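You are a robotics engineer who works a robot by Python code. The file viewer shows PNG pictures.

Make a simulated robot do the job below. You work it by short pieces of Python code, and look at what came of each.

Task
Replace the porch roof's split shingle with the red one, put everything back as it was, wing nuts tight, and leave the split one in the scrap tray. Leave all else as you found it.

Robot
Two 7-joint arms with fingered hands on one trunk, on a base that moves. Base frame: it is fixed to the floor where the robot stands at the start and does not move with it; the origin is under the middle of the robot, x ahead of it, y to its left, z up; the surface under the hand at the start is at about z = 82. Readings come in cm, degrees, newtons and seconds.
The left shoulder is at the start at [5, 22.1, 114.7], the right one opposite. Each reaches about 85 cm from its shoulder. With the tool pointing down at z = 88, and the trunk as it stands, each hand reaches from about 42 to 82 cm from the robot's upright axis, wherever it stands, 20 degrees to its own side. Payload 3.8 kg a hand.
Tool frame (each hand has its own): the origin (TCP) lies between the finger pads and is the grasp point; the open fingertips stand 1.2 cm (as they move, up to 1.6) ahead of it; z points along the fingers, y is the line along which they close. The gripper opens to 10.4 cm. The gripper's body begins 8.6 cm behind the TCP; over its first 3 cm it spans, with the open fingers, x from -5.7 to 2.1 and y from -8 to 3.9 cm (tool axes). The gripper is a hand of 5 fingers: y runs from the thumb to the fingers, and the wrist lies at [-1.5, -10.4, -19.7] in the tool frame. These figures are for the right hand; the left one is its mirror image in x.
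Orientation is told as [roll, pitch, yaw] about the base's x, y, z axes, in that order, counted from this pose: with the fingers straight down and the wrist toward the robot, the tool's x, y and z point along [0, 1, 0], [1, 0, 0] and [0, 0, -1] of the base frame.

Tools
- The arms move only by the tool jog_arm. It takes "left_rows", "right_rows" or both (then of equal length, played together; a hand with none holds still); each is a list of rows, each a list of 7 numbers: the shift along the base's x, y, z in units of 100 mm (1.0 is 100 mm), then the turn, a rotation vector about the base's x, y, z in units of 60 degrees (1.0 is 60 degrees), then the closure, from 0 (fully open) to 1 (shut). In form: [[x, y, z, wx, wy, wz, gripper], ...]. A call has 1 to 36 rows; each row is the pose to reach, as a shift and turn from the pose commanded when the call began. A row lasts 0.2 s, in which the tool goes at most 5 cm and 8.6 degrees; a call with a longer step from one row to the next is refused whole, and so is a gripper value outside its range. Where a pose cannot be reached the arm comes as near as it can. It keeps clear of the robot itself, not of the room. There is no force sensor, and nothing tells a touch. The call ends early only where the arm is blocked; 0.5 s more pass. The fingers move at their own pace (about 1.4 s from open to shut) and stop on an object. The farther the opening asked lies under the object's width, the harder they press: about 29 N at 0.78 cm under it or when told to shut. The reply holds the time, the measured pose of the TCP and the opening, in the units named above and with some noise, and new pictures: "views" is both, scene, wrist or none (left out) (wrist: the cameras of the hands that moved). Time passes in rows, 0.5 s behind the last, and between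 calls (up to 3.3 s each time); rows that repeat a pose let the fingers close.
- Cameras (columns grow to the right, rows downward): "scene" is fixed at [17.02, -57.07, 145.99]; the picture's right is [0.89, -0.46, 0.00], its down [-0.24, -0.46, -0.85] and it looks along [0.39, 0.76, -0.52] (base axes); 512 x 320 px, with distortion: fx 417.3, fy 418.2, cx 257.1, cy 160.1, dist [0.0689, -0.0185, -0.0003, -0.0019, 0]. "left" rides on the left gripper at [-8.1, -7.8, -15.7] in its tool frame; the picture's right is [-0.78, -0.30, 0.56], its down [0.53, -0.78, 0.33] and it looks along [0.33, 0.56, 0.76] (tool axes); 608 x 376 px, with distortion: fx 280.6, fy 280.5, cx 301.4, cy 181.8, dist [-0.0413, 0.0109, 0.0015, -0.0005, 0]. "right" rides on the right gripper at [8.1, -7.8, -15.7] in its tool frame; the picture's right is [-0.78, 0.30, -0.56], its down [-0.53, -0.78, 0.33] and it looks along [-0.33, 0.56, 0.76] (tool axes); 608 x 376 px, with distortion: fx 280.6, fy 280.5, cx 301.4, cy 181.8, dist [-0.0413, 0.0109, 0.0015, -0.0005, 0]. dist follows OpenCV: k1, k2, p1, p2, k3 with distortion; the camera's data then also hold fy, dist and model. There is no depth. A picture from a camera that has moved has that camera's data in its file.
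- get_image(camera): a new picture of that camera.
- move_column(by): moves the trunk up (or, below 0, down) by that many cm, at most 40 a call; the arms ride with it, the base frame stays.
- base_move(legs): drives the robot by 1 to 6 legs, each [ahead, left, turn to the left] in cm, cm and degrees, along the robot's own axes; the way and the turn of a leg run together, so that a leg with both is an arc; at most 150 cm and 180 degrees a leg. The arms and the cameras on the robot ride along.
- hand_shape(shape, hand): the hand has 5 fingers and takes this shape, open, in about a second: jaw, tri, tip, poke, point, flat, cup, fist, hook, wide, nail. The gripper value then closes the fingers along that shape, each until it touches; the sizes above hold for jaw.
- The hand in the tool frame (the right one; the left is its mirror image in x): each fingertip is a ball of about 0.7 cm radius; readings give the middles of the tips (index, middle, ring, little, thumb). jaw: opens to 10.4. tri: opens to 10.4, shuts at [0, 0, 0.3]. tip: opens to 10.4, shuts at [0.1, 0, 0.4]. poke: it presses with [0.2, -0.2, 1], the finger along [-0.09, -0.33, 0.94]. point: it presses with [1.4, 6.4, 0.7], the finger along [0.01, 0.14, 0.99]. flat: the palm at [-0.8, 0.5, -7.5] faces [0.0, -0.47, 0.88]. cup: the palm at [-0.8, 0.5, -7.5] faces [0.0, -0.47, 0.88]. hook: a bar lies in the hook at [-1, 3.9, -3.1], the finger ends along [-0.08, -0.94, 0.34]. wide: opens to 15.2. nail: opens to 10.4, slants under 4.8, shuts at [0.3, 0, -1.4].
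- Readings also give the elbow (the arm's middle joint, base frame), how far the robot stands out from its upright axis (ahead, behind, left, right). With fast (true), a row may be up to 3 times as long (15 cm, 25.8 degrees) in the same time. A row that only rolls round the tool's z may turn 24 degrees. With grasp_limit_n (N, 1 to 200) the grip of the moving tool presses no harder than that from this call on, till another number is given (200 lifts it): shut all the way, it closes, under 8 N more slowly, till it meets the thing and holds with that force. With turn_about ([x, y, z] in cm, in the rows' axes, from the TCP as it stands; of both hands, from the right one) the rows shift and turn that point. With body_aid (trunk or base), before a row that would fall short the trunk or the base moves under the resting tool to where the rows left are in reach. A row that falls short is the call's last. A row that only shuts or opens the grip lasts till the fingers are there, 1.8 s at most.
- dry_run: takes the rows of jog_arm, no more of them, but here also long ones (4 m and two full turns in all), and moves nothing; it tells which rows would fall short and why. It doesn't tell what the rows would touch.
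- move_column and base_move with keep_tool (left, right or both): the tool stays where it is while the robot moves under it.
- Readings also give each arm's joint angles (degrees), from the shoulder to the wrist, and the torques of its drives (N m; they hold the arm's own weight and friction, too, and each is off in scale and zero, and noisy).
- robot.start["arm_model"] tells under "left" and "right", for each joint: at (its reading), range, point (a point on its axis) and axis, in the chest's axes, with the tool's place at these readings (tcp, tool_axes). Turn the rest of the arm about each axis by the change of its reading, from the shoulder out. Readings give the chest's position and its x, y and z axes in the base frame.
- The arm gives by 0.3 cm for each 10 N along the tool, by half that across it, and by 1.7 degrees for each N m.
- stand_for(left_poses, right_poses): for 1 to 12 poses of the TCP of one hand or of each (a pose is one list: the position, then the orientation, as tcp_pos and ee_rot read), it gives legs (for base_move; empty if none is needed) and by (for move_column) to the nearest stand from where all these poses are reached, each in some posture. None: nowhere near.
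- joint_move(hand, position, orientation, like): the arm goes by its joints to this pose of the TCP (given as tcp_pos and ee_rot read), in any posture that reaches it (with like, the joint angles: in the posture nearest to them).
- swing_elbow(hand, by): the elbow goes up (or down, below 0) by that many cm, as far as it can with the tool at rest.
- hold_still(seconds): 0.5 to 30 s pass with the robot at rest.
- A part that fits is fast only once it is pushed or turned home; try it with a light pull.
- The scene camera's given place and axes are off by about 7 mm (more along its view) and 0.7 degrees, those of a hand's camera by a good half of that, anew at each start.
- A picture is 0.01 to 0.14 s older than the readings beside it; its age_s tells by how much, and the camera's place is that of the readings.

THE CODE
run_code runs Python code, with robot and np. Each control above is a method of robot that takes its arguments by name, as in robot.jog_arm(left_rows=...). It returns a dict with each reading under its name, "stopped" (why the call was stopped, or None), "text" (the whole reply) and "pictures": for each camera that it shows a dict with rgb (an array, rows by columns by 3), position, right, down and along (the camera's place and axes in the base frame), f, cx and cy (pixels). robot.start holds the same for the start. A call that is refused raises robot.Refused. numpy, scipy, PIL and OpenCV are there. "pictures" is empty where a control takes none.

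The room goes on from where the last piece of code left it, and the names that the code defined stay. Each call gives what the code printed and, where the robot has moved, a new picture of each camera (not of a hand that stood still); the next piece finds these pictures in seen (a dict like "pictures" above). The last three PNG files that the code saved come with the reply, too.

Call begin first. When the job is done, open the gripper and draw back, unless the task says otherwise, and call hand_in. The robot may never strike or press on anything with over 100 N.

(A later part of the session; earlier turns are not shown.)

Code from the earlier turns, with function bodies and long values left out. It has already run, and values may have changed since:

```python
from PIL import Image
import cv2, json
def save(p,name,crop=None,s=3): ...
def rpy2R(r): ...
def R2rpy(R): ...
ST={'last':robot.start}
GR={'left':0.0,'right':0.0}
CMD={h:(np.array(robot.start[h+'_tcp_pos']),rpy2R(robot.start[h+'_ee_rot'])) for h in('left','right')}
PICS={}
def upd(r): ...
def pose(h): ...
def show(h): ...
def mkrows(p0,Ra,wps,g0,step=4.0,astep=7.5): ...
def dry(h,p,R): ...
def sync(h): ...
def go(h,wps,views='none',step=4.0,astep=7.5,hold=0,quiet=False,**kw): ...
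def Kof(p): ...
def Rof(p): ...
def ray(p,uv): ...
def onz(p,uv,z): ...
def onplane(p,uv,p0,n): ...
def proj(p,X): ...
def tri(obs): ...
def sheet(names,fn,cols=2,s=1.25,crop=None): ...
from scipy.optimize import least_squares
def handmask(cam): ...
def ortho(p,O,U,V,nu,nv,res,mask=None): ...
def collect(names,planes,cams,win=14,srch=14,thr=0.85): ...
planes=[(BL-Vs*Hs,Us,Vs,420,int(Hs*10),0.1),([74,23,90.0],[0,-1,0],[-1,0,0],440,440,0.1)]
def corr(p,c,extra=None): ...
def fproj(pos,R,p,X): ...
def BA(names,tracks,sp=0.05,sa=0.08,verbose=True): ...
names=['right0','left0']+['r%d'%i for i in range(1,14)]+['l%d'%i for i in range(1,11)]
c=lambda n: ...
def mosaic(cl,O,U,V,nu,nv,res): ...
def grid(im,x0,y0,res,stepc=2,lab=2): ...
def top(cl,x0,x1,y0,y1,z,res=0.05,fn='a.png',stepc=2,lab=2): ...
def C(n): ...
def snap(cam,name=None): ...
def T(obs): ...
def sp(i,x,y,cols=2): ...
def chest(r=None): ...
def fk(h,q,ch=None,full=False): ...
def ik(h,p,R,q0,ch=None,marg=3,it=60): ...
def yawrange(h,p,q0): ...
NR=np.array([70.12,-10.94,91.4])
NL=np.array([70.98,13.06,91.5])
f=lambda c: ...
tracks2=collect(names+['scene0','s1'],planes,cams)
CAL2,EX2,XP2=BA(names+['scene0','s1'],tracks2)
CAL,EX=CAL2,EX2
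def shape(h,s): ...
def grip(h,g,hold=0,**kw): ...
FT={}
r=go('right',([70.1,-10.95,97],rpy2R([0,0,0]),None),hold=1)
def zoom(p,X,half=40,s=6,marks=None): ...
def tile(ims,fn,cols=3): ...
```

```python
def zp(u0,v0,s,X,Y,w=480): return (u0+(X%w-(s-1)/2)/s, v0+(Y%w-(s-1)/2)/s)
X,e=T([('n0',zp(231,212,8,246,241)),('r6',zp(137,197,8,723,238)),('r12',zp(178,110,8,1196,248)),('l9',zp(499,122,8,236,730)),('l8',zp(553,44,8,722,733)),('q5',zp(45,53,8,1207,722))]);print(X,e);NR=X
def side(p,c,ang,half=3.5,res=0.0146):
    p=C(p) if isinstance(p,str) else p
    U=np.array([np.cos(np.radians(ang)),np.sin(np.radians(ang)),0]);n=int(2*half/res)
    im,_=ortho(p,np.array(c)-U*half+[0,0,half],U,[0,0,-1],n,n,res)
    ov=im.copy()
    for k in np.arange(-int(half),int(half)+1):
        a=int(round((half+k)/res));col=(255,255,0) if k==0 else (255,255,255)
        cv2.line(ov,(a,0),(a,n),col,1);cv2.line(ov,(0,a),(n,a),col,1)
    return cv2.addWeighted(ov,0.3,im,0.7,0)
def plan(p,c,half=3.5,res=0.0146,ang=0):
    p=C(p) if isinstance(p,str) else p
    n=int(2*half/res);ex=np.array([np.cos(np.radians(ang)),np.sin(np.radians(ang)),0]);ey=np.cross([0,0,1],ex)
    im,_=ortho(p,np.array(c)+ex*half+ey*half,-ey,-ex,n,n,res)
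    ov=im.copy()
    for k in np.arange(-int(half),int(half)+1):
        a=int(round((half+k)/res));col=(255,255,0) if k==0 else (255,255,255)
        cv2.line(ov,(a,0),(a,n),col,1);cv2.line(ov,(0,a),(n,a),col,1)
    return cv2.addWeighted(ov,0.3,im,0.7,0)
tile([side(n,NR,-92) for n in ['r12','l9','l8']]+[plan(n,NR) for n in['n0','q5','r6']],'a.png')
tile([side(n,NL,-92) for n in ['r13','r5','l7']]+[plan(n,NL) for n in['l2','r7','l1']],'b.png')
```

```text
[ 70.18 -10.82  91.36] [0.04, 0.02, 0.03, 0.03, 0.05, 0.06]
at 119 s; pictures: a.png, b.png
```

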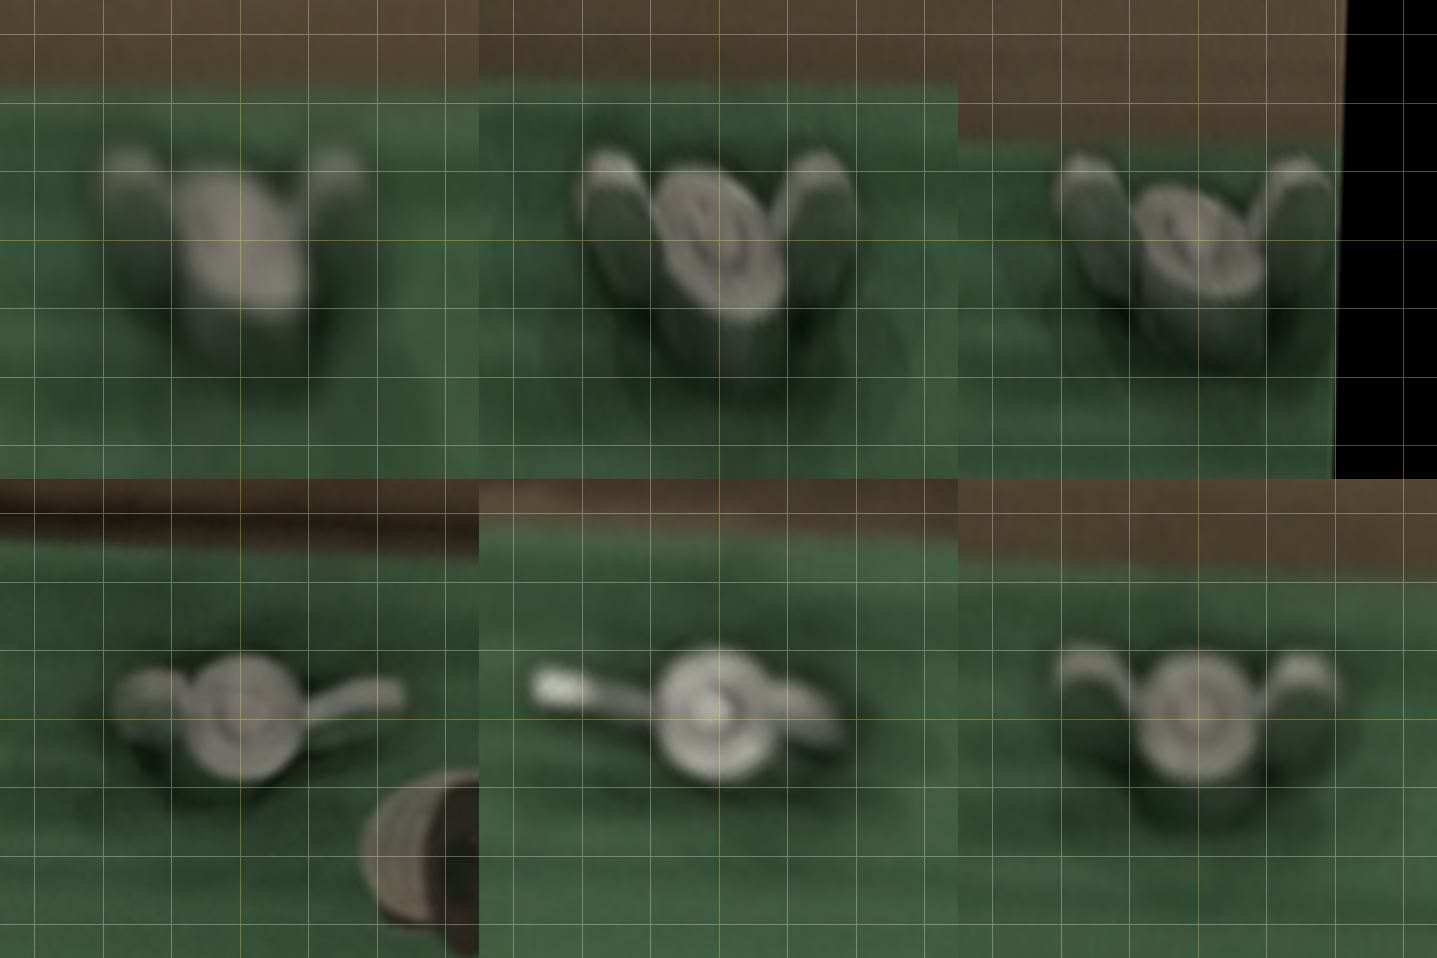

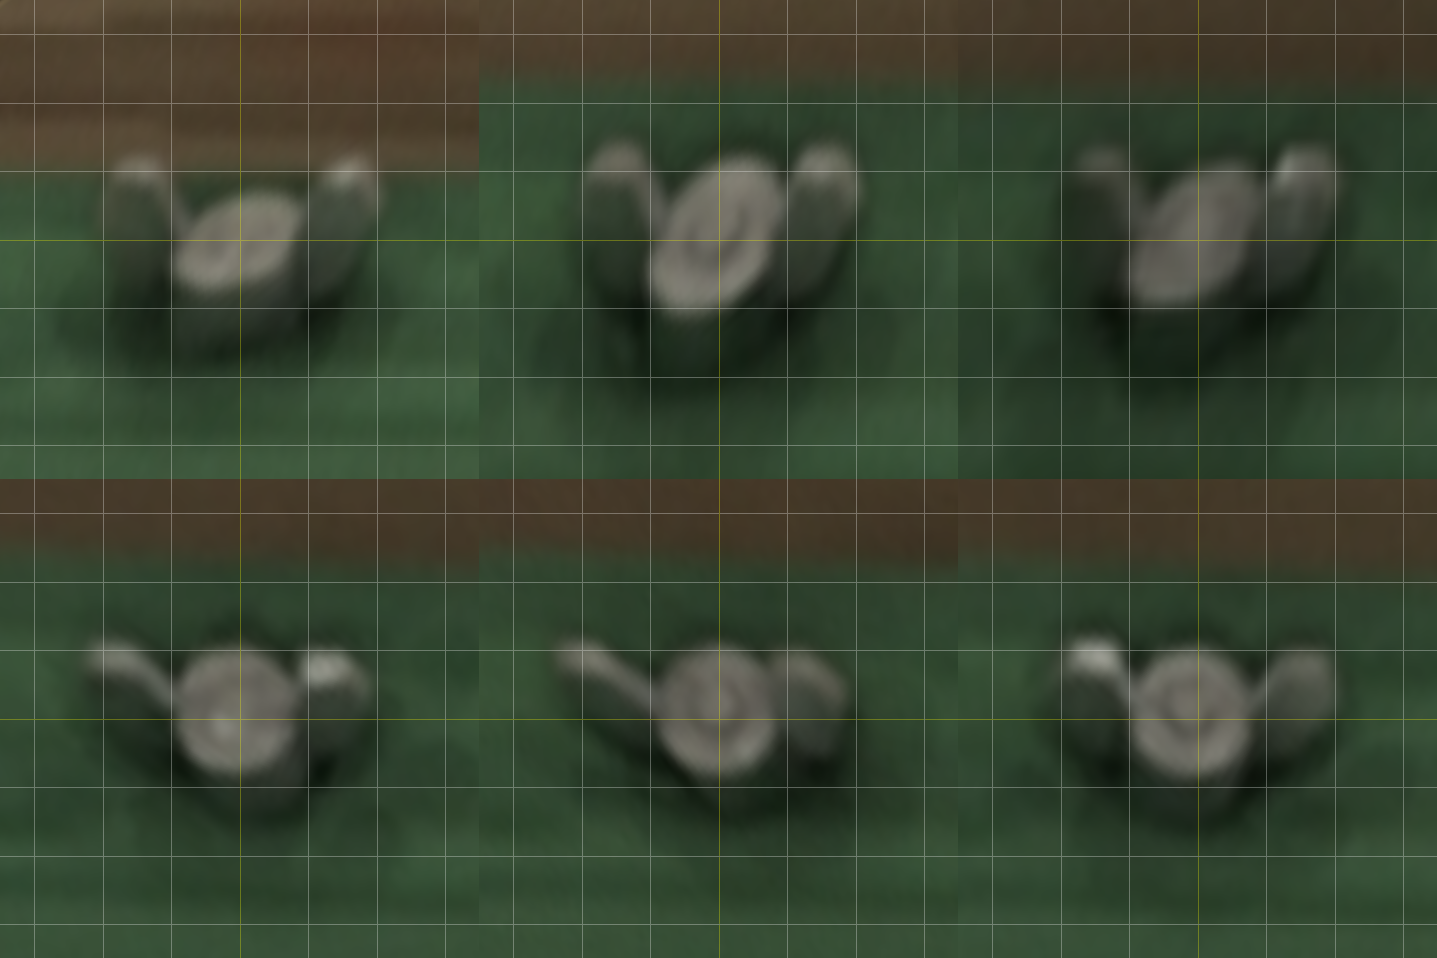

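```python
NL=np.array([71.08,13.12,91.45]); NR=np.array([70.2,-10.83,91.36])
shape('right','tri'); grip('right',0.6)
r=go('right',([NR[0],NR[1],94],rpy2R([0,0,-2]),None))
r=go('right',([NR[0],NR[1],91.6],None,None),step=1,hold=1); snap('right','n1')
def tq(h): return np.array(ST['last'][h+'_joint torques'])
def st(h,lab=''):
    r=ST['last'];print(lab,r[h+'_tcp_pos'],r[h+'_ee_rot'],'w',r[h+'_grip_width'],'tq',r[h+'_joint torques'],'tips',[r[h+'_fingertips'][i] for i in(0,1,4)])
st('right','open')
grip('right',1.0,hold=1); st('right','shut'); snap('right','n2')
tile([zoom(n,NR,60,4,[NR]) for n in ['n1','n2']],'a.png',2)
```

```text
right t 122.6 [70.18, -10.93, 94.01] [0.0, 0.0, -1.8] w 4.24 q [95.2, 37.4, -90.4, 93.1, 55.4, -69.7, 64.1] elb [38.87, -37.26, 114.88]
   err [-0.02 -0.1   0.01] [0.  0.  0.2]
right t 123.7 [70.23, -10.71, 91.56] [0.0, 0.1, -1.8] w 4.24 q [93.8, 36.9, -92.6, 92.3, 53.6, -67.2, 65.7] elb [38.96, -37.22, 114.31]
   err [ 0.03  0.12 -0.04] [0.  0.1 0.2]
open [70.23, -10.71, 91.56] [0.0, 0.1, -1.8] w 4.24 tq [14.79, -0.07, 8.54, -0.57, -0.58, 0.38, 0.0] tips [[0.91, 2.78, 0.37], [-0.91, 2.85, 0.44], [-0.03, -2.94, 0.28]]
shut [70.08, -10.72, 91.55] [0.0, 0.1, -1.8] w 1.12 tq [15.87, 1.44, 8.63, -1.42, -0.97, -0.1, -0.01] tips [[0.84, 0.9, 0.31], [-0.95, 1.07, 0.28], [0.12, -1.3, 0.21]]
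at 126 s; pictures: scene, right, a.png
```

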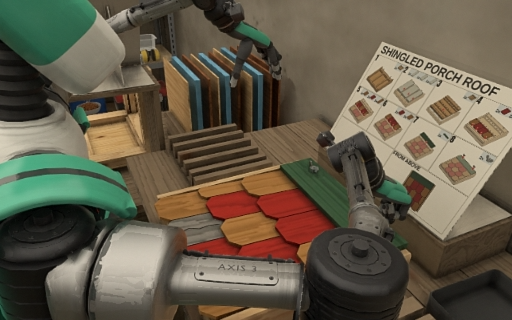

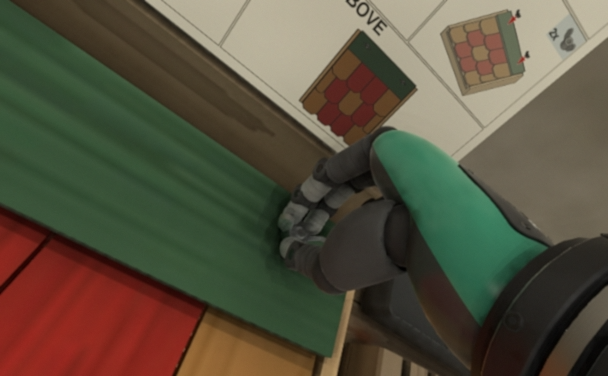

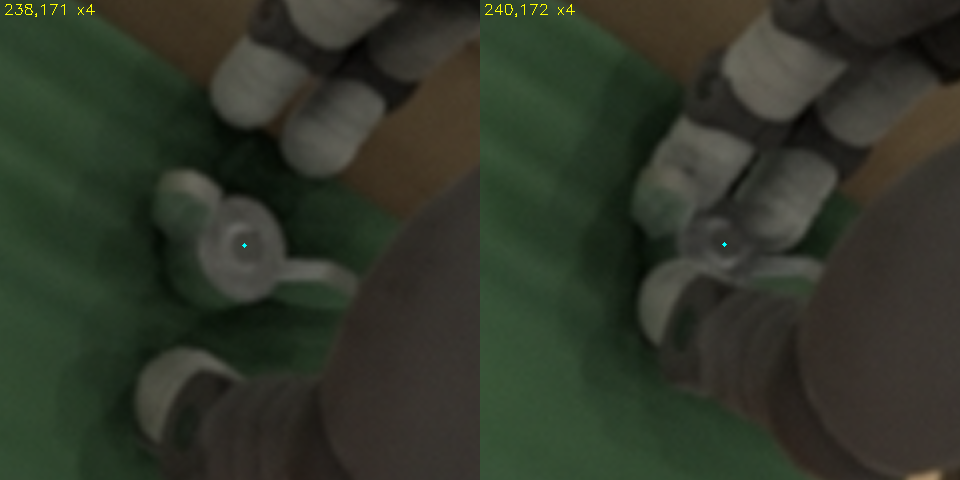

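```python
for y in(2,6,10,15,20,28,40):
    r=go('right',(None,rpy2R([0,0,y]),None),quiet=True); st('right',y)
snap('right','n3')
tile([zoom(n,NR,60,4,[NR]) for n in ['n2','n3']],'a.png',2)
```

```text
right t 126.8 [70.35, -10.54, 92.04] [0.2, -0.1, 1.8] w 0.63 q [93.8, 37.6, -92.1, 92.2, 55.1, -65.0, 61.4] elb [38.6, -37.45, 114.35]
   err [0.15 0.29 0.44] [ 0.2 -0.1 -0.2]
2 [70.35, -10.54, 92.04] [0.2, -0.1, 1.8] w 0.63 tq [11.78, 1.85, 5.39, -0.53, -0.08, -0.7, -0.18] tips [[0.52, 0.52, 0.2], [-0.9, 0.93, 0.32], [0.35, -0.91, 0.09]]
6 [70.31, -10.63, 91.94] [0.4, -0.2, 5.7] w 0.49 tq [11.67, 0.96, 5.46, 0.38, 0.19, -0.68, -0.23] tips [[0.44, 0.52, 0.2], [-0.88, 0.83, 0.45], [0.36, -0.82, 0.08]]
10 [70.32, -10.65, 91.94] [0.3, -0.2, 9.7] w 0.49 tq [10.55, 0.84, 4.98, 0.32, 0.27, -0.38, -0.22] tips [[0.44, 0.52, 0.2], [-0.95, 0.67, 0.39], [0.54, -0.89, 0.06]]
15 [70.32, -10.67, 91.95] [-0.2, -0.4, 14.5] w 0.48 tq [10.87, 0.86, 5.77, 0.47, 0.22, -0.38, -0.16] tips [[0.44, 0.52, 0.2], [-0.95, 0.67, 0.39], [0.63, -0.92, 0.15]]
20 [70.32, -10.66, 91.95] [0.2, -0.4, 19.7] w 0.48 tq [11.62, 0.54, 5.55, 0.69, 0.07, -0.12, -0.2] tips [[0.44, 0.52, 0.2], [-0.95, 0.67, 0.39], [0.71, -0.93, 0.08]]
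28 [70.32, -10.67, 91.96] [0.1, -0.4, 27.7] w 0.43 tq [11.07, 0.48, 4.94, 0.56, 0.17, -0.27, -0.09] tips [[0.44, 0.52, 0.2], [-0.95, 0.67, 0.39], [0.8, -0.9, 0.17]]
40 [70.29, -10.63, 91.97] [0.0, -0.3, 39.8] w 0.42 tq [10.97, 0.87, 4.97, -0.35, 0.09, -0.55, -0.19] tips [[0.44, 0.52, 0.2], [-0.95, 0.67, 0.39], [0.78, -0.78, 0.18]]
at 131 s; pictures: scene, right, a.png
```

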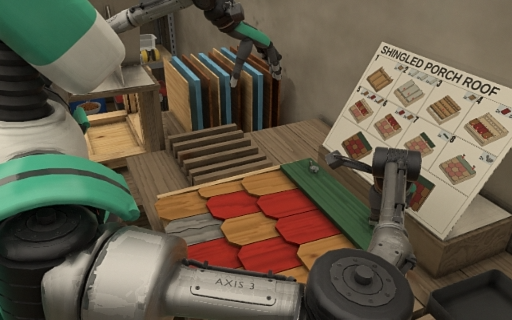

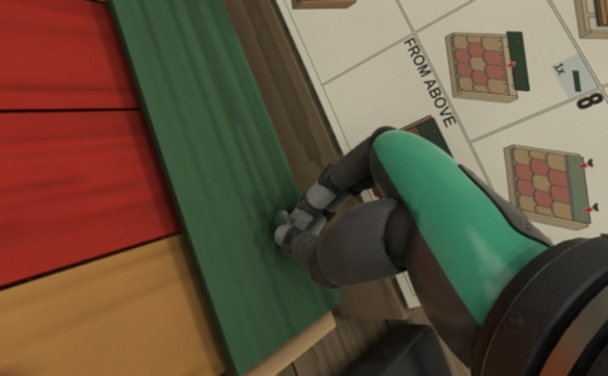

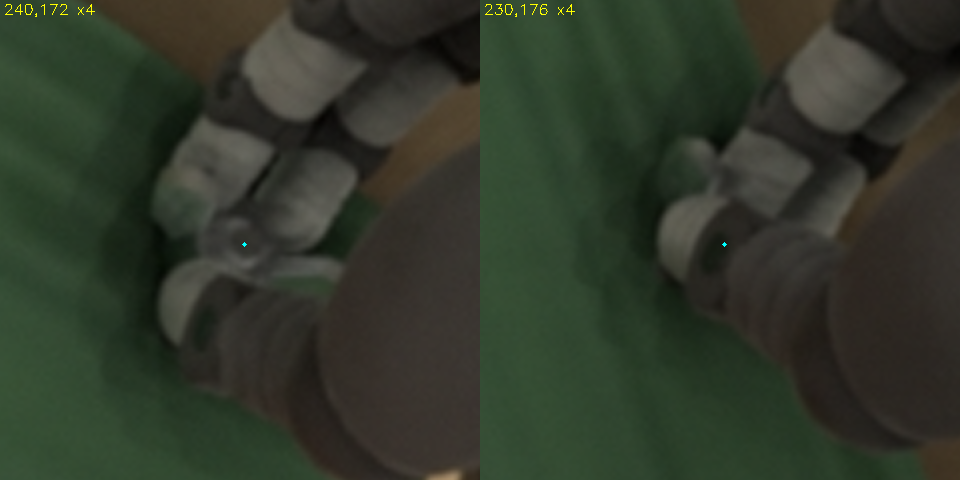

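```python
grip('right',0.6,hold=1); st('right','open'); snap('right','n4')
for z in(91.5,91.4,91.3,91.2,91.1,91.0):
    r=go('right',([NR[0],NR[1],z],None,None),quiet=True); st('right',z)
    if ST['last']['right_tcp_pos'][2]-z>0.18: break
r=go('right',([NR[0],NR[1],91.5],None,None),quiet=True)
tile([zoom('n4',NR,60,4,[NR]),plan('n4',NR,3.5,7/480.)],'a.png',2)
```

```text
open [70.2, -10.69, 91.48] [0.0, 0.3, 39.9] w 4.24 tq [15.35, 0.14, 8.65, -0.11, 0.04, 0.72, -0.03] tips [[0.91, 2.78, 0.4], [-0.83, 2.77, 0.4], [0.04, -2.85, 0.26]]
91.5 [70.33, -10.67, 91.42] [0.0, 0.3, 39.9] w 4.24 tq [15.48, 0.23, 8.67, 0.11, 0.02, 0.7, -0.02] tips [[0.91, 2.78, 0.4], [-0.83, 2.77, 0.4], [0.04, -2.85, 0.26]]
91.4 [70.39, -10.77, 91.44] [0.0, 0.2, 39.9] w 4.24 tq [14.79, 0.88, 7.77, 0.03, -0.01, 0.53, 0.01] tips [[0.91, 2.78, 0.4], [-0.83, 2.77, 0.4], [0.04, -2.85, 0.26]]
91.3 [70.36, -10.77, 91.42] [0.0, 0.2, 39.9] w 4.25 tq [13.79, 0.04, 7.1, -0.33, -0.08, 0.43, -0.13] tips [[0.91, 2.78, 0.4], [-0.83, 2.77, 0.4], [0.04, -2.85, 0.26]]
91.2 [70.37, -10.76, 91.41] [0.0, 0.2, 39.9] w 4.25 tq [14.0, 0.86, 7.45, -0.48, -0.03, 0.48, -0.1] tips [[0.91, 2.78, 0.4], [-0.9, 2.77, 0.38], [0.04, -2.85, 0.26]]
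at 135 s; pictures: scene, right, a.png
```

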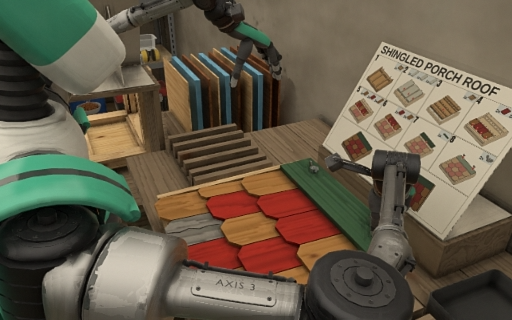

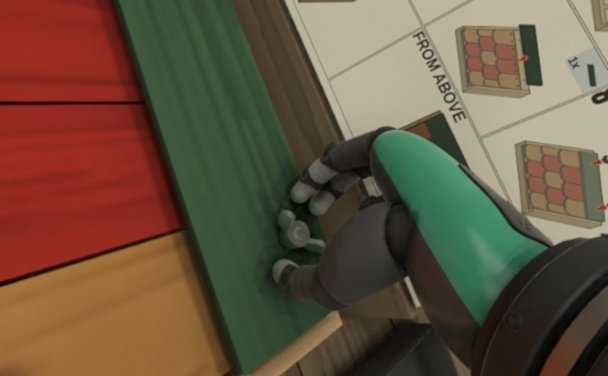

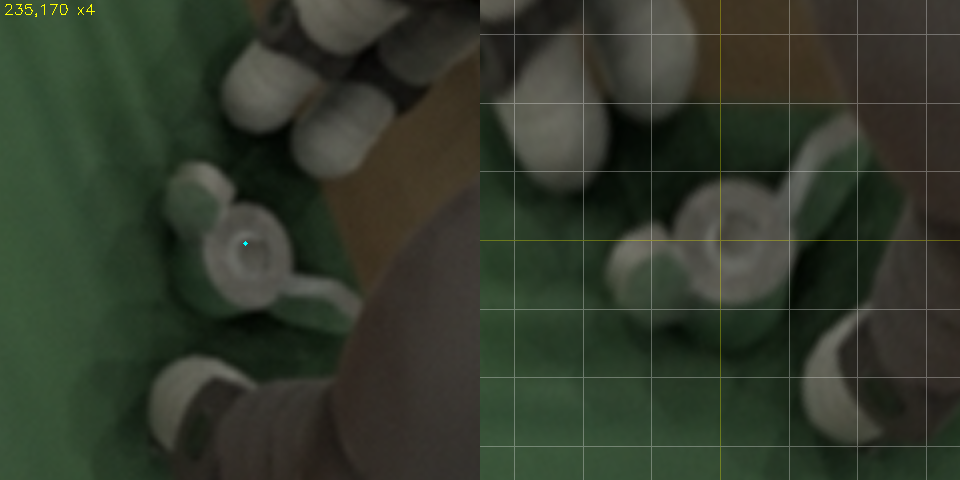

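```python
r=go('right',([NR[0],NR[1]-0.1,91.5],rpy2R([0,0,33]),None),quiet=True)
grip('right',1.0,hold=2,grasp_limit_n=8); st('right','shut'); snap('right','n5')
for y in(45,65,88):
    r=go('right',(None,rpy2R([0,0,y]),None),quiet=True); st('right',y)
snap('right','n6')
grip('right',0.6,hold=1); st('right','open'); snap('right','n7')
tile([zoom(n,NR,60,4,[NR]) for n in['n5','n6','n7']]+[plan('n7',NR,3.5,7/480.)],'a.png',2)
```

```text
shut [70.27, -10.95, 91.48] [0.1, 0.3, 32.9] w 0.81 tq [15.86, 0.38, 8.72, -0.4, -0.17, 0.68, -0.04] tips [[0.86, 0.95, 0.37], [-0.92, 0.97, 0.4], [0.03, -1.65, 0.28]]
45 [70.31, -10.95, 91.45] [-0.1, 0.2, 45.2] w 0.76 tq [14.99, 0.45, 8.99, -0.48, 0.09, 0.76, -0.07] tips [[0.86, 0.95, 0.37], [-0.93, 0.89, 0.4], [0.19, -1.58, 0.35]]
65 [70.26, -10.97, 91.46] [0.0, 0.2, 64.9] w 0.92 tq [16.81, 1.69, 8.36, 0.42, 0.23, 0.62, -0.07] tips [[0.86, 0.95, 0.37], [-0.9, 0.89, 0.44], [0.19, -1.58, 0.35]]
88 [70.21, -10.98, 91.52] [-0.2, 0.0, 88.0] w 0.74 tq [18.39, 2.17, 6.79, 0.74, 0.3, 0.26, -0.11] tips [[1.06, 1.04, 0.38], [-0.74, 1.08, 0.39], [-0.05, -1.43, 0.27]]
open [70.27, -11.02, 91.52] [-0.2, 0.1, 87.9] w 4.28 tq [17.19, 0.48, 7.1, 0.72, 0.67, 0.19, -0.02] tips [[0.83, 2.78, 0.47], [-0.78, 2.82, 0.25], [0.08, -2.93, 0.27]]
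at 144 s; pictures: scene, right, a.png
```

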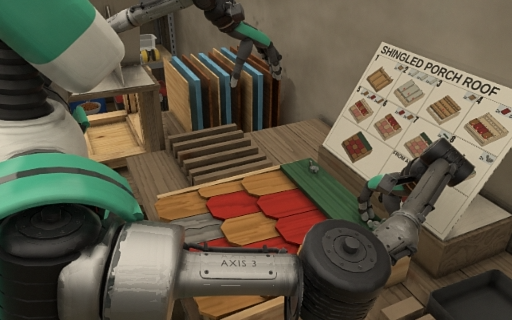

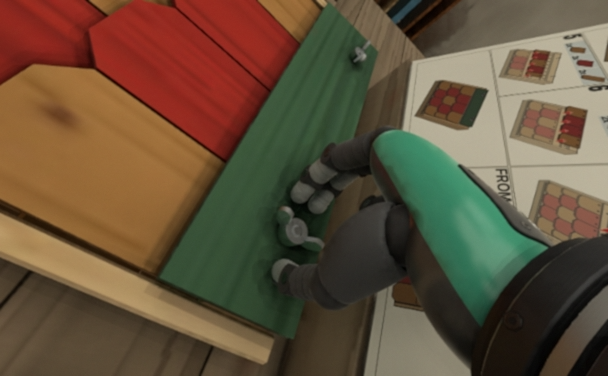

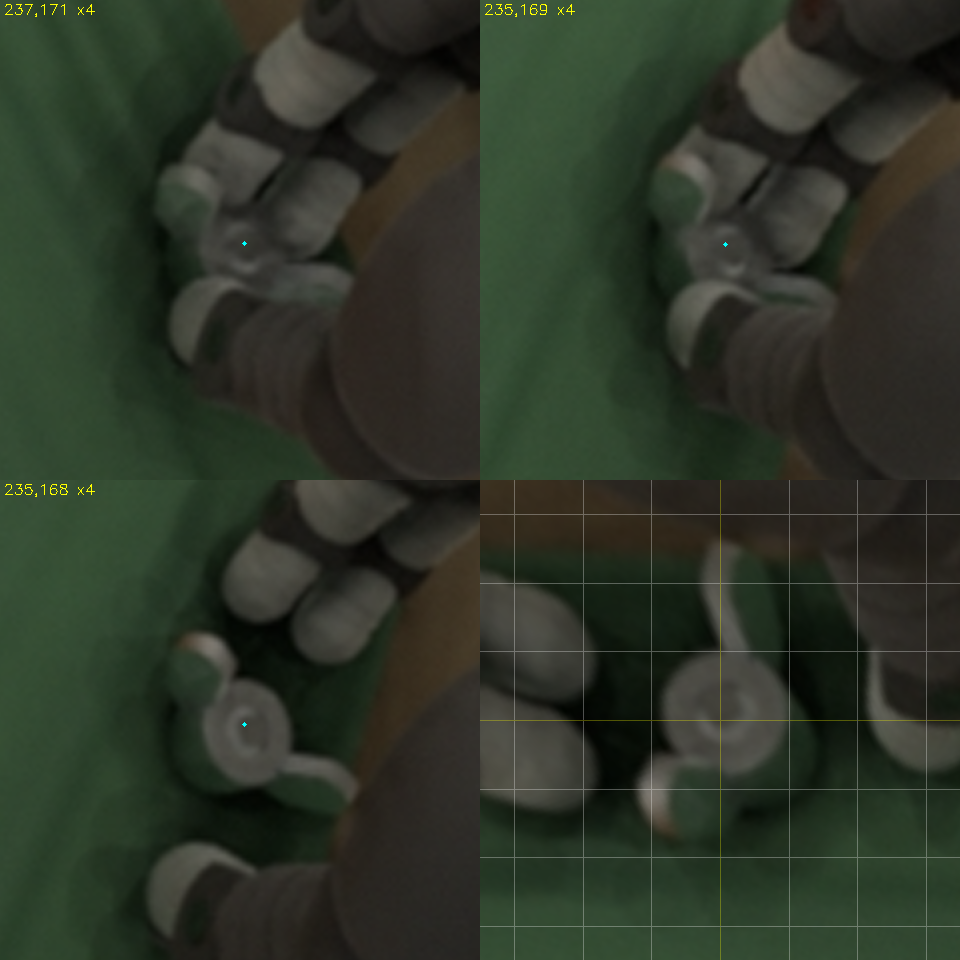

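```python
NR=np.array([70.25,-10.9,91.36])
def stroke(h,N,y0,y1,z0,dz=0.0,F=8,tag=None,release=True,zup=94.6):
    p,R=CMD[h]; ycur=R2rpy(R)[2]
    go(h,[([N[0],N[1],zup],None,0.6),(None,rpy2R([0,0,(ycur+y0)/2]),None),(None,rpy2R([0,0,y0]),None)],quiet=True,astep=8)
    go(h,([N[0],N[1],z0],None,None),step=1.2,quiet=True)
    if tag: snap(h,tag+'a')
    grip(h,1.0,hold=2,grasp_limit_n=F); st(h,'shut')
    if tag: snap(h,tag+'b')
    go(h,[([N[0],N[1],z0+dz/2],rpy2R([0,0,(y0+y1)/2]),None),([N[0],N[1],z0+dz],rpy2R([0,0,y1]),None)],quiet=True,astep=8); st(h,'end')
    if tag: snap(h,tag+'c')
    if release:
        grip(h,0.6,hold=1)
        if tag: snap(h,tag+'d')
print(dry('right',[NR[0],NR[1],94.6],rpy2R([0,0,0]))[:50])
stroke('right',NR,-95,88,91.52,0.05,tag='s1')
tile([zoom('s1'+k,NR,60,4,[NR]) for k in'abcd']+[plan('s1'+k,NR,3.5,7/480.) for k in 'ad'],'a.png',3)
```

```text
every row is in reach
right fingertips at the last
shut [70.31, -10.81, 91.64] [-0.1, 0.3, -94.9] w 1.03 tq [18.04, -0.6, 4.57, -0.82, -0.46, -0.8, -0.07] tips [[0.8, 1.0, 0.46], [-0.95, 1.2, 0.43], [0.01, -1.41, 0.27]]
end [70.25, -11.01, 91.59] [-0.3, 0.3, 87.9] w 0.96 tq [17.48, 0.44, 7.27, 0.63, 0.43, 1.33, -0.15] tips [[0.8, 1.0, 0.46], [-0.89, 0.97, 0.3], [0.09, -1.38, 0.35]]
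at 160 s; pictures: scene, a.png
```

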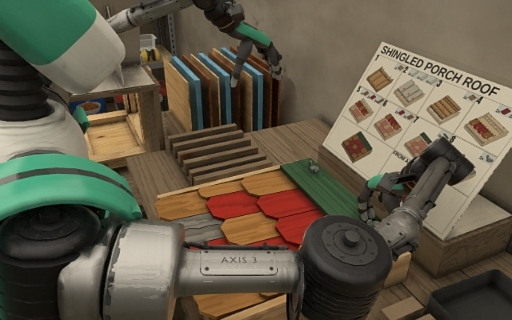

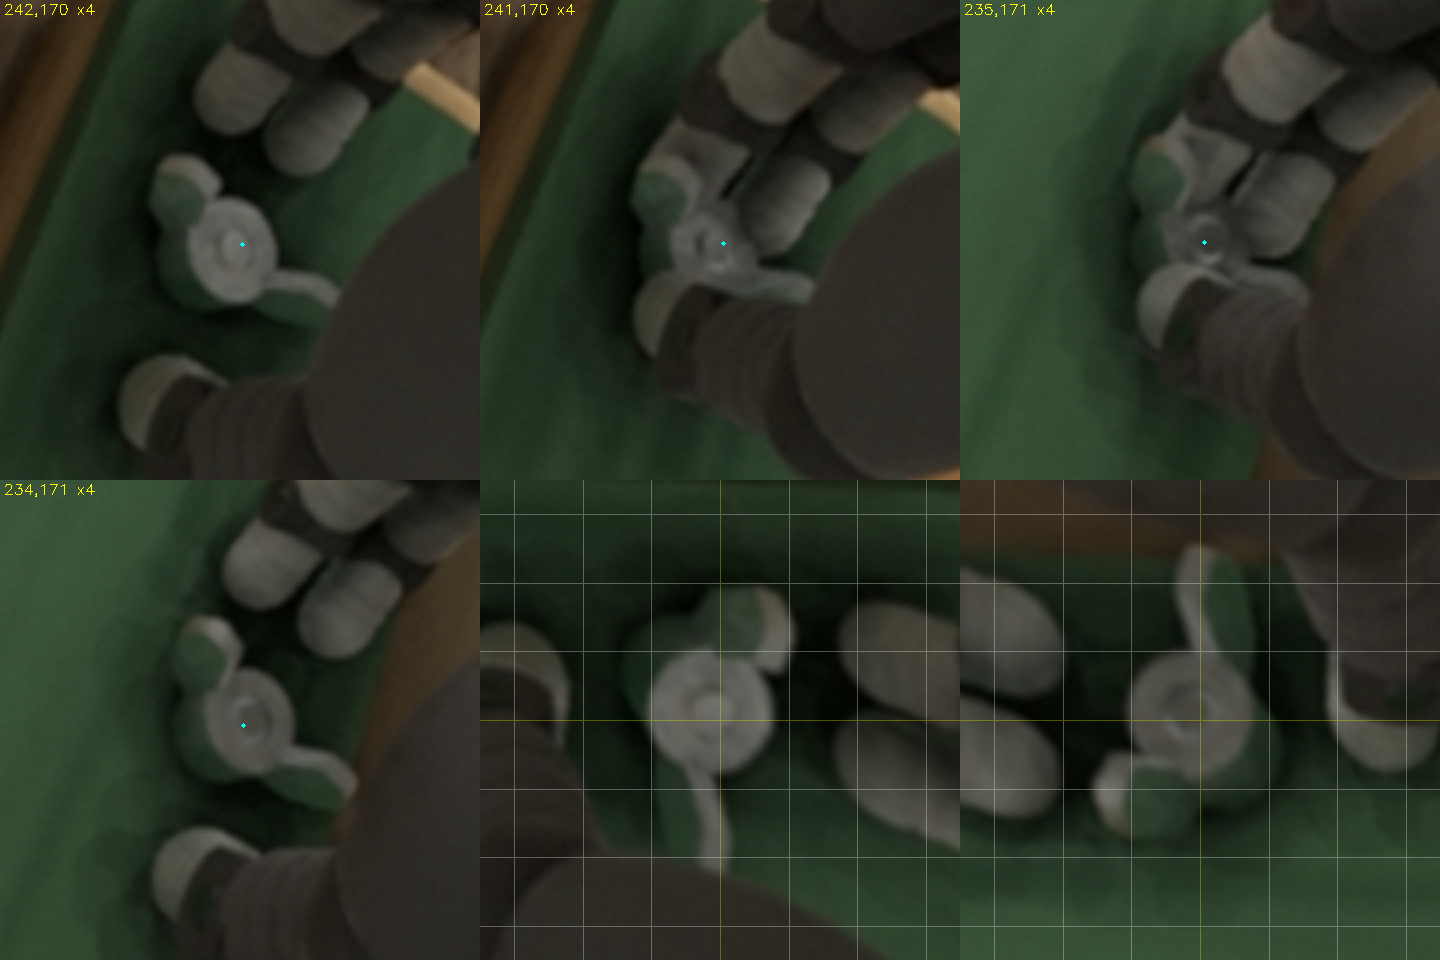

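```python
YAW=-2.2
eu=np.array([np.cos(np.radians(YAW)),np.sin(np.radians(YAW)),0]);ev=np.array([-eu[1],eu[0],0]);ez=np.array([0,0,1.])
# landmark store: (X, normal plane basis, patch)
LM=[]
def addLM(names_,tracks_,XP_,planes_):
    for X,(X0,obs) in zip(XP_,tracks_):
        if len(obs)<5: continue
        onsheet=X0[0]>75
        O,U,V=planes_[0][:3] if onsheet else planes_[1][:3]
        U=np.array(U,float);V=np.array(V,float)
        good=[(n,uv) for n,uv in obs if PICS[n]['cam']!='scene' and np.linalg.norm(proj(C(n),X)[0]-uv)<0.5]
        if len(good)<5 or len(good)<0.7*len(obs): continue
        ps=[ortho(C(n),X-U*1.2-V*1.2,U,V,25,25,0.1)[0].astype(np.float32) for n,uv in good]
        LM.append(dict(X=X,U=U,V=V,T=np.median(ps,0).astype(np.float32),kind='sheet' if onsheet else 'roof'))
addLM(names,tracks2,XP2,planes);print(len(LM),sum(l['kind']=='sheet' for l in LM))
def refine(p,kinds=('sheet','roof','table'),verbose=False,thr=0.88):
    name=p if isinstance(p,str) else None
    raw=PICS[p] if name else p
    q=corr(raw,CAL[raw['cam']]);m=handmask(raw['cam']) if raw['cam']!='scene' else None
    Xs=[];uvs=[];S=7
    for l in LM:
        if l['kind'] not in kinds: continue
        if (l['X']-q['position'])@q['along']<5: continue
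        uv=proj(q,l['X'])[0]
        if not(8<uv[0]<600 and 8<uv[1]<368): continue
        im,mm=ortho(q,l['X']-(l['U']+l['V'])*(1.2+S*0.1),l['U'],l['V'],25+2*S,25+2*S,0.1,m)
        if mm[S-2:-S+2,S-2:-S+2].min()==0: continue
        c=cv2.matchTemplate(im.astype(np.float32),l['T'],cv2.TM_CCOEFF_NORMED)
        j,i=np.unravel_index(c.argmax(),c.shape)
        if c[j,i]<thr or min(i,j)==0 or max(i,j)==2*S: continue
        dx=0.5*(c[j,i-1]-c[j,i+1])/(c[j,i-1]-2*c[j,i]+c[j,i+1]);dy=0.5*(c[j-1,i]-c[j+1,i])/(c[j-1,i]-2*c[j,i]+c[j+1,i])
        Xs.append(l['X']);uvs.append(proj(q,l['X']+l['U']*(i-S+dx)*0.1+l['V']*(j-S+dy)*0.1)[0])
    if len(Xs)<5:
        if verbose: print('few landmarks',len(Xs))
        return q
    Xs=np.array(Xs);uvs=np.array(uvs)
    def f(e):
        qq=corr(q,np.zeros(6),e); return np.r_[((proj(qq,Xs)-uvs)/0.5).ravel(),e[:3]/0.07,e[3:]/0.1]
    e=least_squares(f,np.zeros(6),loss='soft_l1').x
    if verbose: print(name,'n',len(Xs),'corr',e.round(2),'res',np.median(np.abs(f(e)[:-6]))*0.5)
    if name: EX[name]=e
    return corr(q,np.zeros(6),e)
for n in['n0','n1','n4','n7','s1a','s1d']: refine(n,verbose=True)
stroke('right',NR,-97,88,91.58,0.05,tag='s2')
stroke('right',NR,-97,88,91.64,0.05,tag='s3')
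for n in['s2d','s3d']: refine(n,verbose=True)
tile([plan(n,NR,2.5,5/480.) for n in ['n1','n4','n7','s1d','s2d','s3d']],'a.png',3)
```

```text
197 130
n0 n 22 corr [ 0.02  0.05 -0.   -0.02 -0.09  0.08] res 0.08464393673795456
n1 n 19 corr [ 0.1   0.02 -0.02 -0.12 -0.08  0.09] res 0.16375223095282365
n4 n 21 corr [ 0.03  0.22  0.05  0.05 -0.04 -0.  ] res 0.11805315984919673
n7 n 49 corr [-0.05  0.06 -0.    0.01  0.01  0.02] res 0.1556365165589213
s1a n 9 corr [ 0.02 -0.05  0.04  0.03  0.14 -0.03] res 0.26455555802563424
s1d n 48 corr [-0.04 -0.06 -0.    0.01 -0.02  0.05] res 0.15770481584954865
shut [70.19, -10.86, 91.7] [0.2, 0.2, -97.1] w 0.65 tq [16.96, -0.91, 4.07, -1.02, -0.44, -0.17, -0.07] tips [[0.87, 0.87, 0.52], [-0.91, 1.15, 0.4], [0.0, -1.49, 0.33]]
end [70.14, -10.83, 91.75] [-0.5, -0.3, 88.0] w 0.73 tq [16.61, -0.33, 6.93, -0.46, 0.36, 0.92, -0.27] tips [[0.87, 0.87, 0.52], [-0.91, 1.05, 0.29], [0.1, -1.45, 0.34]]
shut [70.17, -10.98, 91.51] [0.1, 0.4, -96.8] w 0.8 tq [17.78, 0.0, 4.06, -0.9, -0.41, -0.48, -0.02] tips [[0.95, 0.89, 0.39], [-0.95, 1.02, 0.41], [-0.03, -1.41, 0.24]]
end [70.2, -10.83, 91.75] [-0.1, 0.1, 88.1] w 0.77 tq [18.07, 0.95, 7.17, -1.4, 0.24, 1.01, -0.27] tips [[0.88, 0.99, 0.4], [-0.87, 1.01, 0.46], [-0.03, -1.41, 0.24]]
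s2d n 47 corr [ 0.01  0.04  0.02  0.09 -0.01  0.01] res 0.1359009762879282
s3d n 48 corr [-0.13 -0.01  0.03  0.15  0.04  0.01] res 0.1400903386283261
at 191 s; pictures: scene, a.png
```

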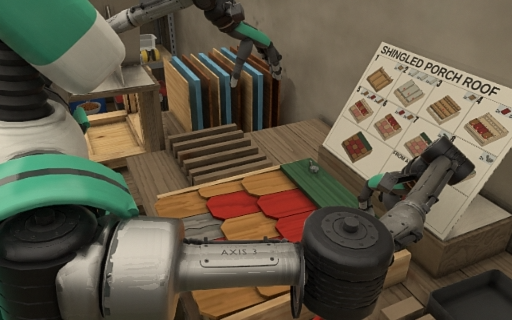

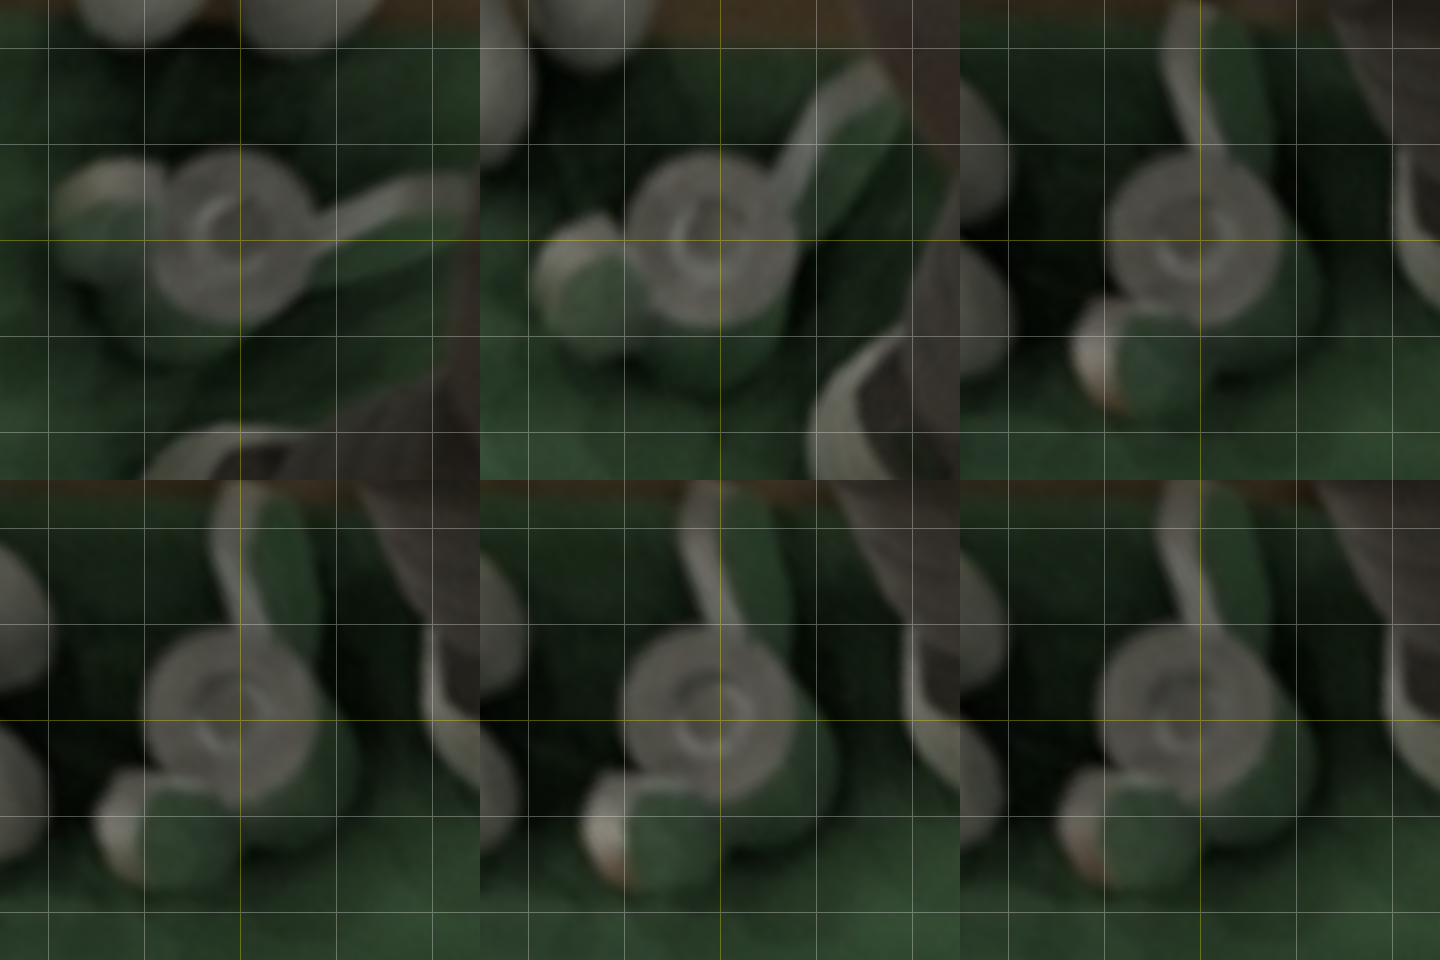

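```python
NR=np.array([70.28,-10.82,91.36])
def shiftof(pa,pb,c,half=0.7,res=0.03,S=25):
    """apparent height change of the thing at c between pictures"""
    n=int(2*half/res)
    A,_=ortho(pa,np.array(c)+[half,half,0],[0,-1,0],[-1,0,0],n,n,res)
    B,_=ortho(pb,np.array(c)+[half+S*res,half+S*res,0],[0,-1,0],[-1,0,0],n+2*S,n+2*S,res)
    cc=cv2.matchTemplate(B.astype(np.float32),A.astype(np.float32),cv2.TM_CCOEFF_NORMED)
    j,i=np.unravel_index(cc.argmax(),cc.shape)
    d=np.array([-(j-S)*res,-(i-S)*res]);v=np.array(c)-pb['position']
    hv=v[:2]/-v[2]
    return round(float(d@hv/(hv@hv)),2),round(float(cc.max()),2)
def lifttest(h,N,tag,dz=0.3):
    p,R=CMD[h]
    snap(h,tag+'c'); z0=pose(h)[0][2]
    go(h,(p+[0,0,dz],None,None),quiet=True,hold=1); st(h,'lift'); snap(h,tag+'e')
    sg=1 if h=='right' else -1
    wing=np.array([N[0],N[1],p[2]+0.3])+R@np.array([1.5*sg,0,0])
    s=shiftof(refine(tag+'c'),refine(tag+'e'),wing)
    print(tag,'nut rise in lift test',s,'hand rise',round(pose(h)[0][2]-z0,2))
    return s[0],p
zc=91.70;k=4
for k in(4,5,6):
    stroke('right',NR,-97,88,zc,0.06,release=False); zc+=0.06
    s,p=lifttest('right',NR,f's{k}')
    if s>0.17: print('free');break
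    go('right',(p,None,None),quiet=True); grip('right',0.6,hold=1); snap('right',f's{k}d')
    print('height vs n7',shiftof(C('n7'),refine(f's{k}d'),NR,1.0))
tile([zoom(f's{k}'+a,NR,50,5,[NR]) for a in 'ce'],'a.png',2)
```

```text
shut [70.29, -10.81, 91.67] [-0.1, 0.0, -97.2] w 0.78 tq [17.11, 0.23, 4.08, -2.06, -0.47, -0.39, 0.02] tips [[0.86, 1.1, 0.4], [-0.88, 1.14, 0.61], [0.02, -1.35, 0.29]]
end [70.22, -10.94, 91.76] [-0.2, 0.0, 87.7] w 0.8 tq [18.16, -0.15, 7.57, -0.79, 0.38, 1.2, -0.26] tips [[0.86, 1.1, 0.4], [-0.9, 0.95, 0.48], [0.1, -1.39, 0.25]]
lift [70.2, -10.86, 91.91] [-0.1, 0.3, 87.9] w 0.79 tq [20.53, 0.41, 8.86, -0.15, 0.58, 1.45, -0.14] tips [[0.86, 1.1, 0.4], [-0.88, 0.93, 0.53], [0.05, -1.36, 0.35]]
s4 nut rise in lift test (0.0, 0.98) hand rise 0.15
height vs n7 (0.25, 0.93)
shut [70.33, -10.66, 91.71] [0.0, 0.2, -97.1] w 0.98 tq [17.54, 0.13, 3.93, -2.21, -0.49, -0.32, -0.06] tips [[0.9, 1.06, 0.39], [-0.89, 1.28, 0.34], [0.03, -1.33, 0.35]]
end [70.28, -10.86, 91.94] [-0.1, -0.1, 87.8] w 0.93 tq [17.63, -0.45, 7.77, -1.26, 0.49, 1.07, -0.17] tips [[0.87, 1.05, 0.45], [-0.91, 1.12, 0.29], [0.03, -1.33, 0.35]]
lift [70.31, -10.92, 92.02] [0.0, 0.2, 87.9] w 0.93 tq [20.43, -0.07, 8.72, 0.14, 0.91, 1.41, -0.06] tips [[0.87, 1.05, 0.45], [-0.91, 1.12, 0.29], [0.03, -1.33, 0.35]]
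s5 nut rise in lift test (0.0, 0.99) hand rise 0.08
height vs n7 (0.25, 0.92)
shut [70.42, -10.8, 91.85] [0.1, 0.2, -97.0] w 0.69 tq [17.03, -0.85, 4.96, -1.68, -0.13, -0.14, -0.04] tips [[0.87, 0.97, 0.5], [-0.76, 1.24, 0.44], [-0.04, -1.44, 0.26]]
end [70.15, -10.8, 91.96] [0.1, -0.1, 88.0] w 0.53 tq [17.65, -0.46, 7.7, -1.17, 0.43, 1.85, -0.25] tips [[0.87, 0.97, 0.5], [-0.89, 1.04, 0.38], [0.29, -1.44, 0.3]]
lift [70.12, -10.91, 92.07] [0.2, 0.0, 88.0] w 0.66 tq [20.06, 0.64, 8.93, -0.99, 0.55, 1.83, -0.2] tips [[0.87, 0.97, 0.5], [-0.89, 1.04, 0.38], [0.12, -1.35, 0.29]]
s6 nut rise in lift test (-0.03, 0.99) hand rise 0.11
height vs n7 (0.37, 0.89)
at 243 s; pictures: scene, a.png
```

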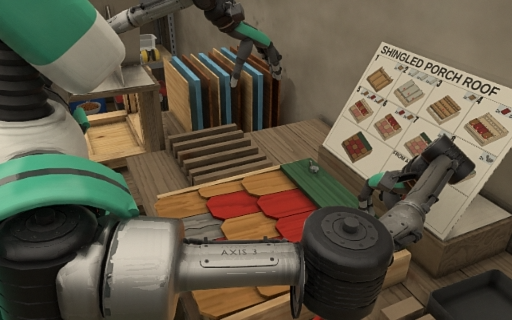

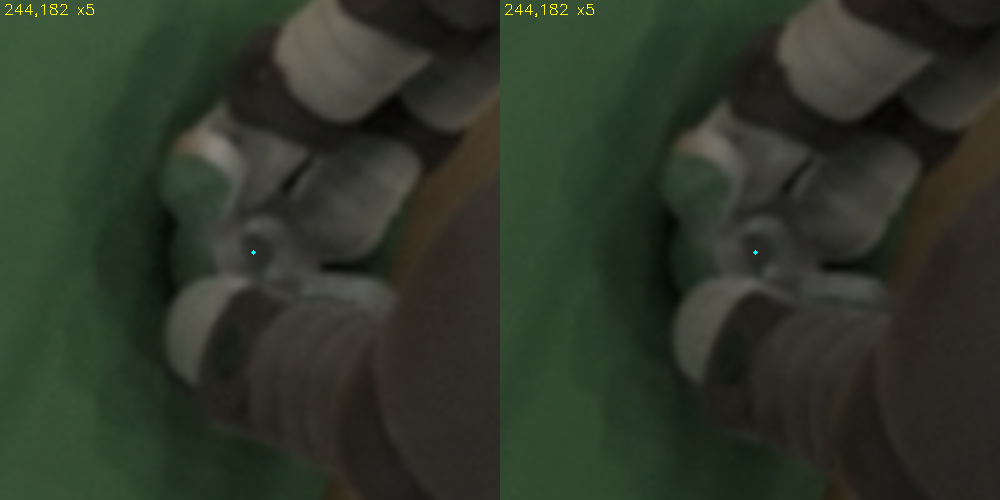

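```python
zc=91.80
for k in range(7,13):
    stroke('right',NR,-97,88,zc,0.06,release=False); zc+=0.06
    s,p=lifttest('right',NR,f's{k}')
    if s>0.15: print('free');break
    go('right',(p,None,None),quiet=True); grip('right',0.6,hold=1); snap('right',f's{k}d')
    hh=shiftof(C('n7'),refine(f's{k}d'),NR,1.0);print('height vs n7',hh)
    if hh[1]<0.7: break
tile([zoom(f's{k}'+a,NR,50,5,[NR]) for a in 'ce'],'a.png',2)
```

```text
shut [70.35, -10.79, 91.76] [-0.2, 0.5, -97.3] w 0.8 tq [18.16, -1.4, 4.47, -0.98, -0.15, -0.37, -0.06] tips [[0.97, 0.76, 0.53], [-0.94, 1.27, 0.36], [0.12, -1.38, 0.3]]
end [70.12, -10.75, 91.88] [-0.1, -0.1, 87.9] w 0.71 tq [18.14, -0.05, 7.57, -1.04, 0.36, 1.31, -0.22] tips [[0.93, 0.91, 0.45], [-0.89, 1.05, 0.38], [0.11, -1.55, 0.29]]
lift [70.23, -10.82, 91.86] [0.1, 0.2, 87.9] w 0.83 tq [20.71, 0.25, 9.47, -0.81, 0.63, 1.42, -0.19] tips [[0.99, 0.98, 0.43], [-0.8, 0.98, 0.44], [-0.2, -1.4, 0.19]]
s7 nut rise in lift test (0.0, 0.98) hand rise -0.02
height vs n7 (0.43, 0.86)
shut [70.36, -10.81, 91.83] [-0.1, 0.1, -97.1] w 1.29 tq [17.17, -1.14, 3.93, -1.77, -0.09, -0.66, -0.14] tips [[0.88, 1.0, 0.3], [-0.97, 1.33, 0.35], [-0.13, -1.44, 0.13]]
end [70.23, -10.93, 91.92] [-0.4, 0.1, 87.9] w 1.12 tq [17.72, -0.63, 8.25, -0.39, 0.69, 1.57, -0.13] tips [[0.9, 1.11, 0.38], [-0.96, 1.1, 0.38], [-0.13, -1.44, 0.13]]
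lift [70.3, -10.95, 92.16] [-0.4, 0.2, 87.9] w 1.12 tq [18.3, -0.51, 7.46, -0.32, 0.77, 1.03, -0.11] tips [[0.9, 1.11, 0.38], [-0.97, 1.05, 0.35], [0.02, -1.25, 0.31]]
s8 nut rise in lift test (0.39, 0.91) hand rise 0.24
free
at 277 s; pictures: scene, right, a.png
```

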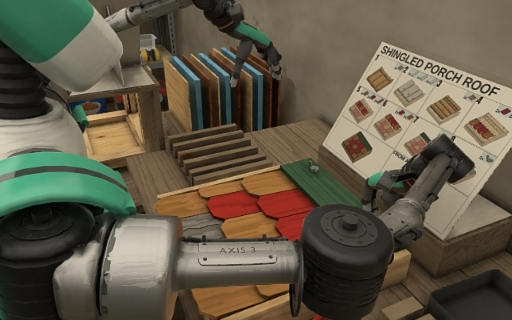

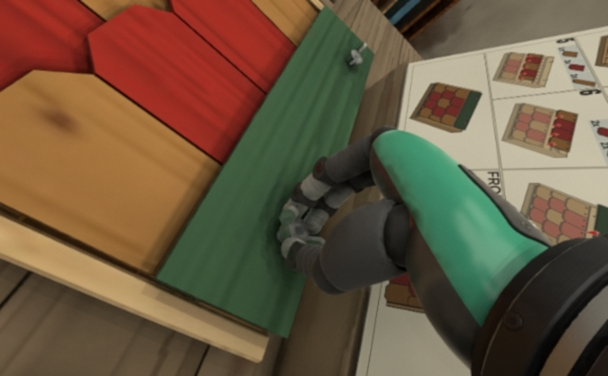

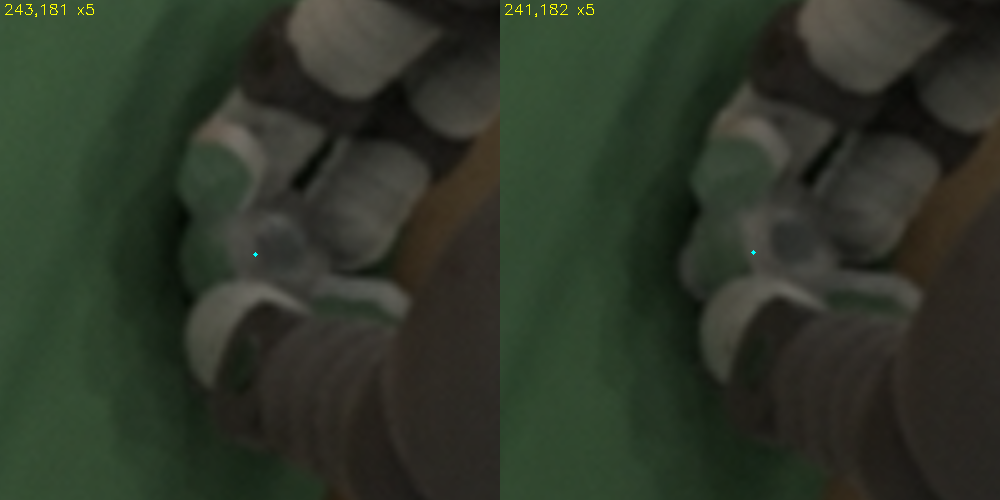

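```python
p,R=CMD['right']
go('right',(p+[0,0,0.5],None,None),step=0.25,quiet=True); st('right'); snap('right','t1')
go('right',(p+[0,0,1.2],None,None),step=0.35,quiet=True); st('right'); snap('right','t2')
snap('left','t2l')
tile([zoom(a,NR,50,5,[NR]) for a in ['t1','t2']],'a.png',2)
```

```text
[70.29, -10.63, 92.7] [-0.2, 0.1, 87.7] w 1.12 tq [16.75, 0.16, 7.36, 0.34, 0.67, 0.18, -0.05] tips [[0.9, 1.11, 0.38], [-1.02, 1.18, 0.39], [0.02, -1.25, 0.31]]
 [70.39, -10.73, 93.21] [-0.2, 0.1, 87.7] w 1.19 tq [17.62, 1.08, 7.2, -0.23, 0.66, 0.14, 0.02] tips [[0.9, 1.11, 0.38], [-1.02, 1.18, 0.39], [0.06, -1.23, 0.16]]
at 279 s; pictures: scene, right, a.png
```

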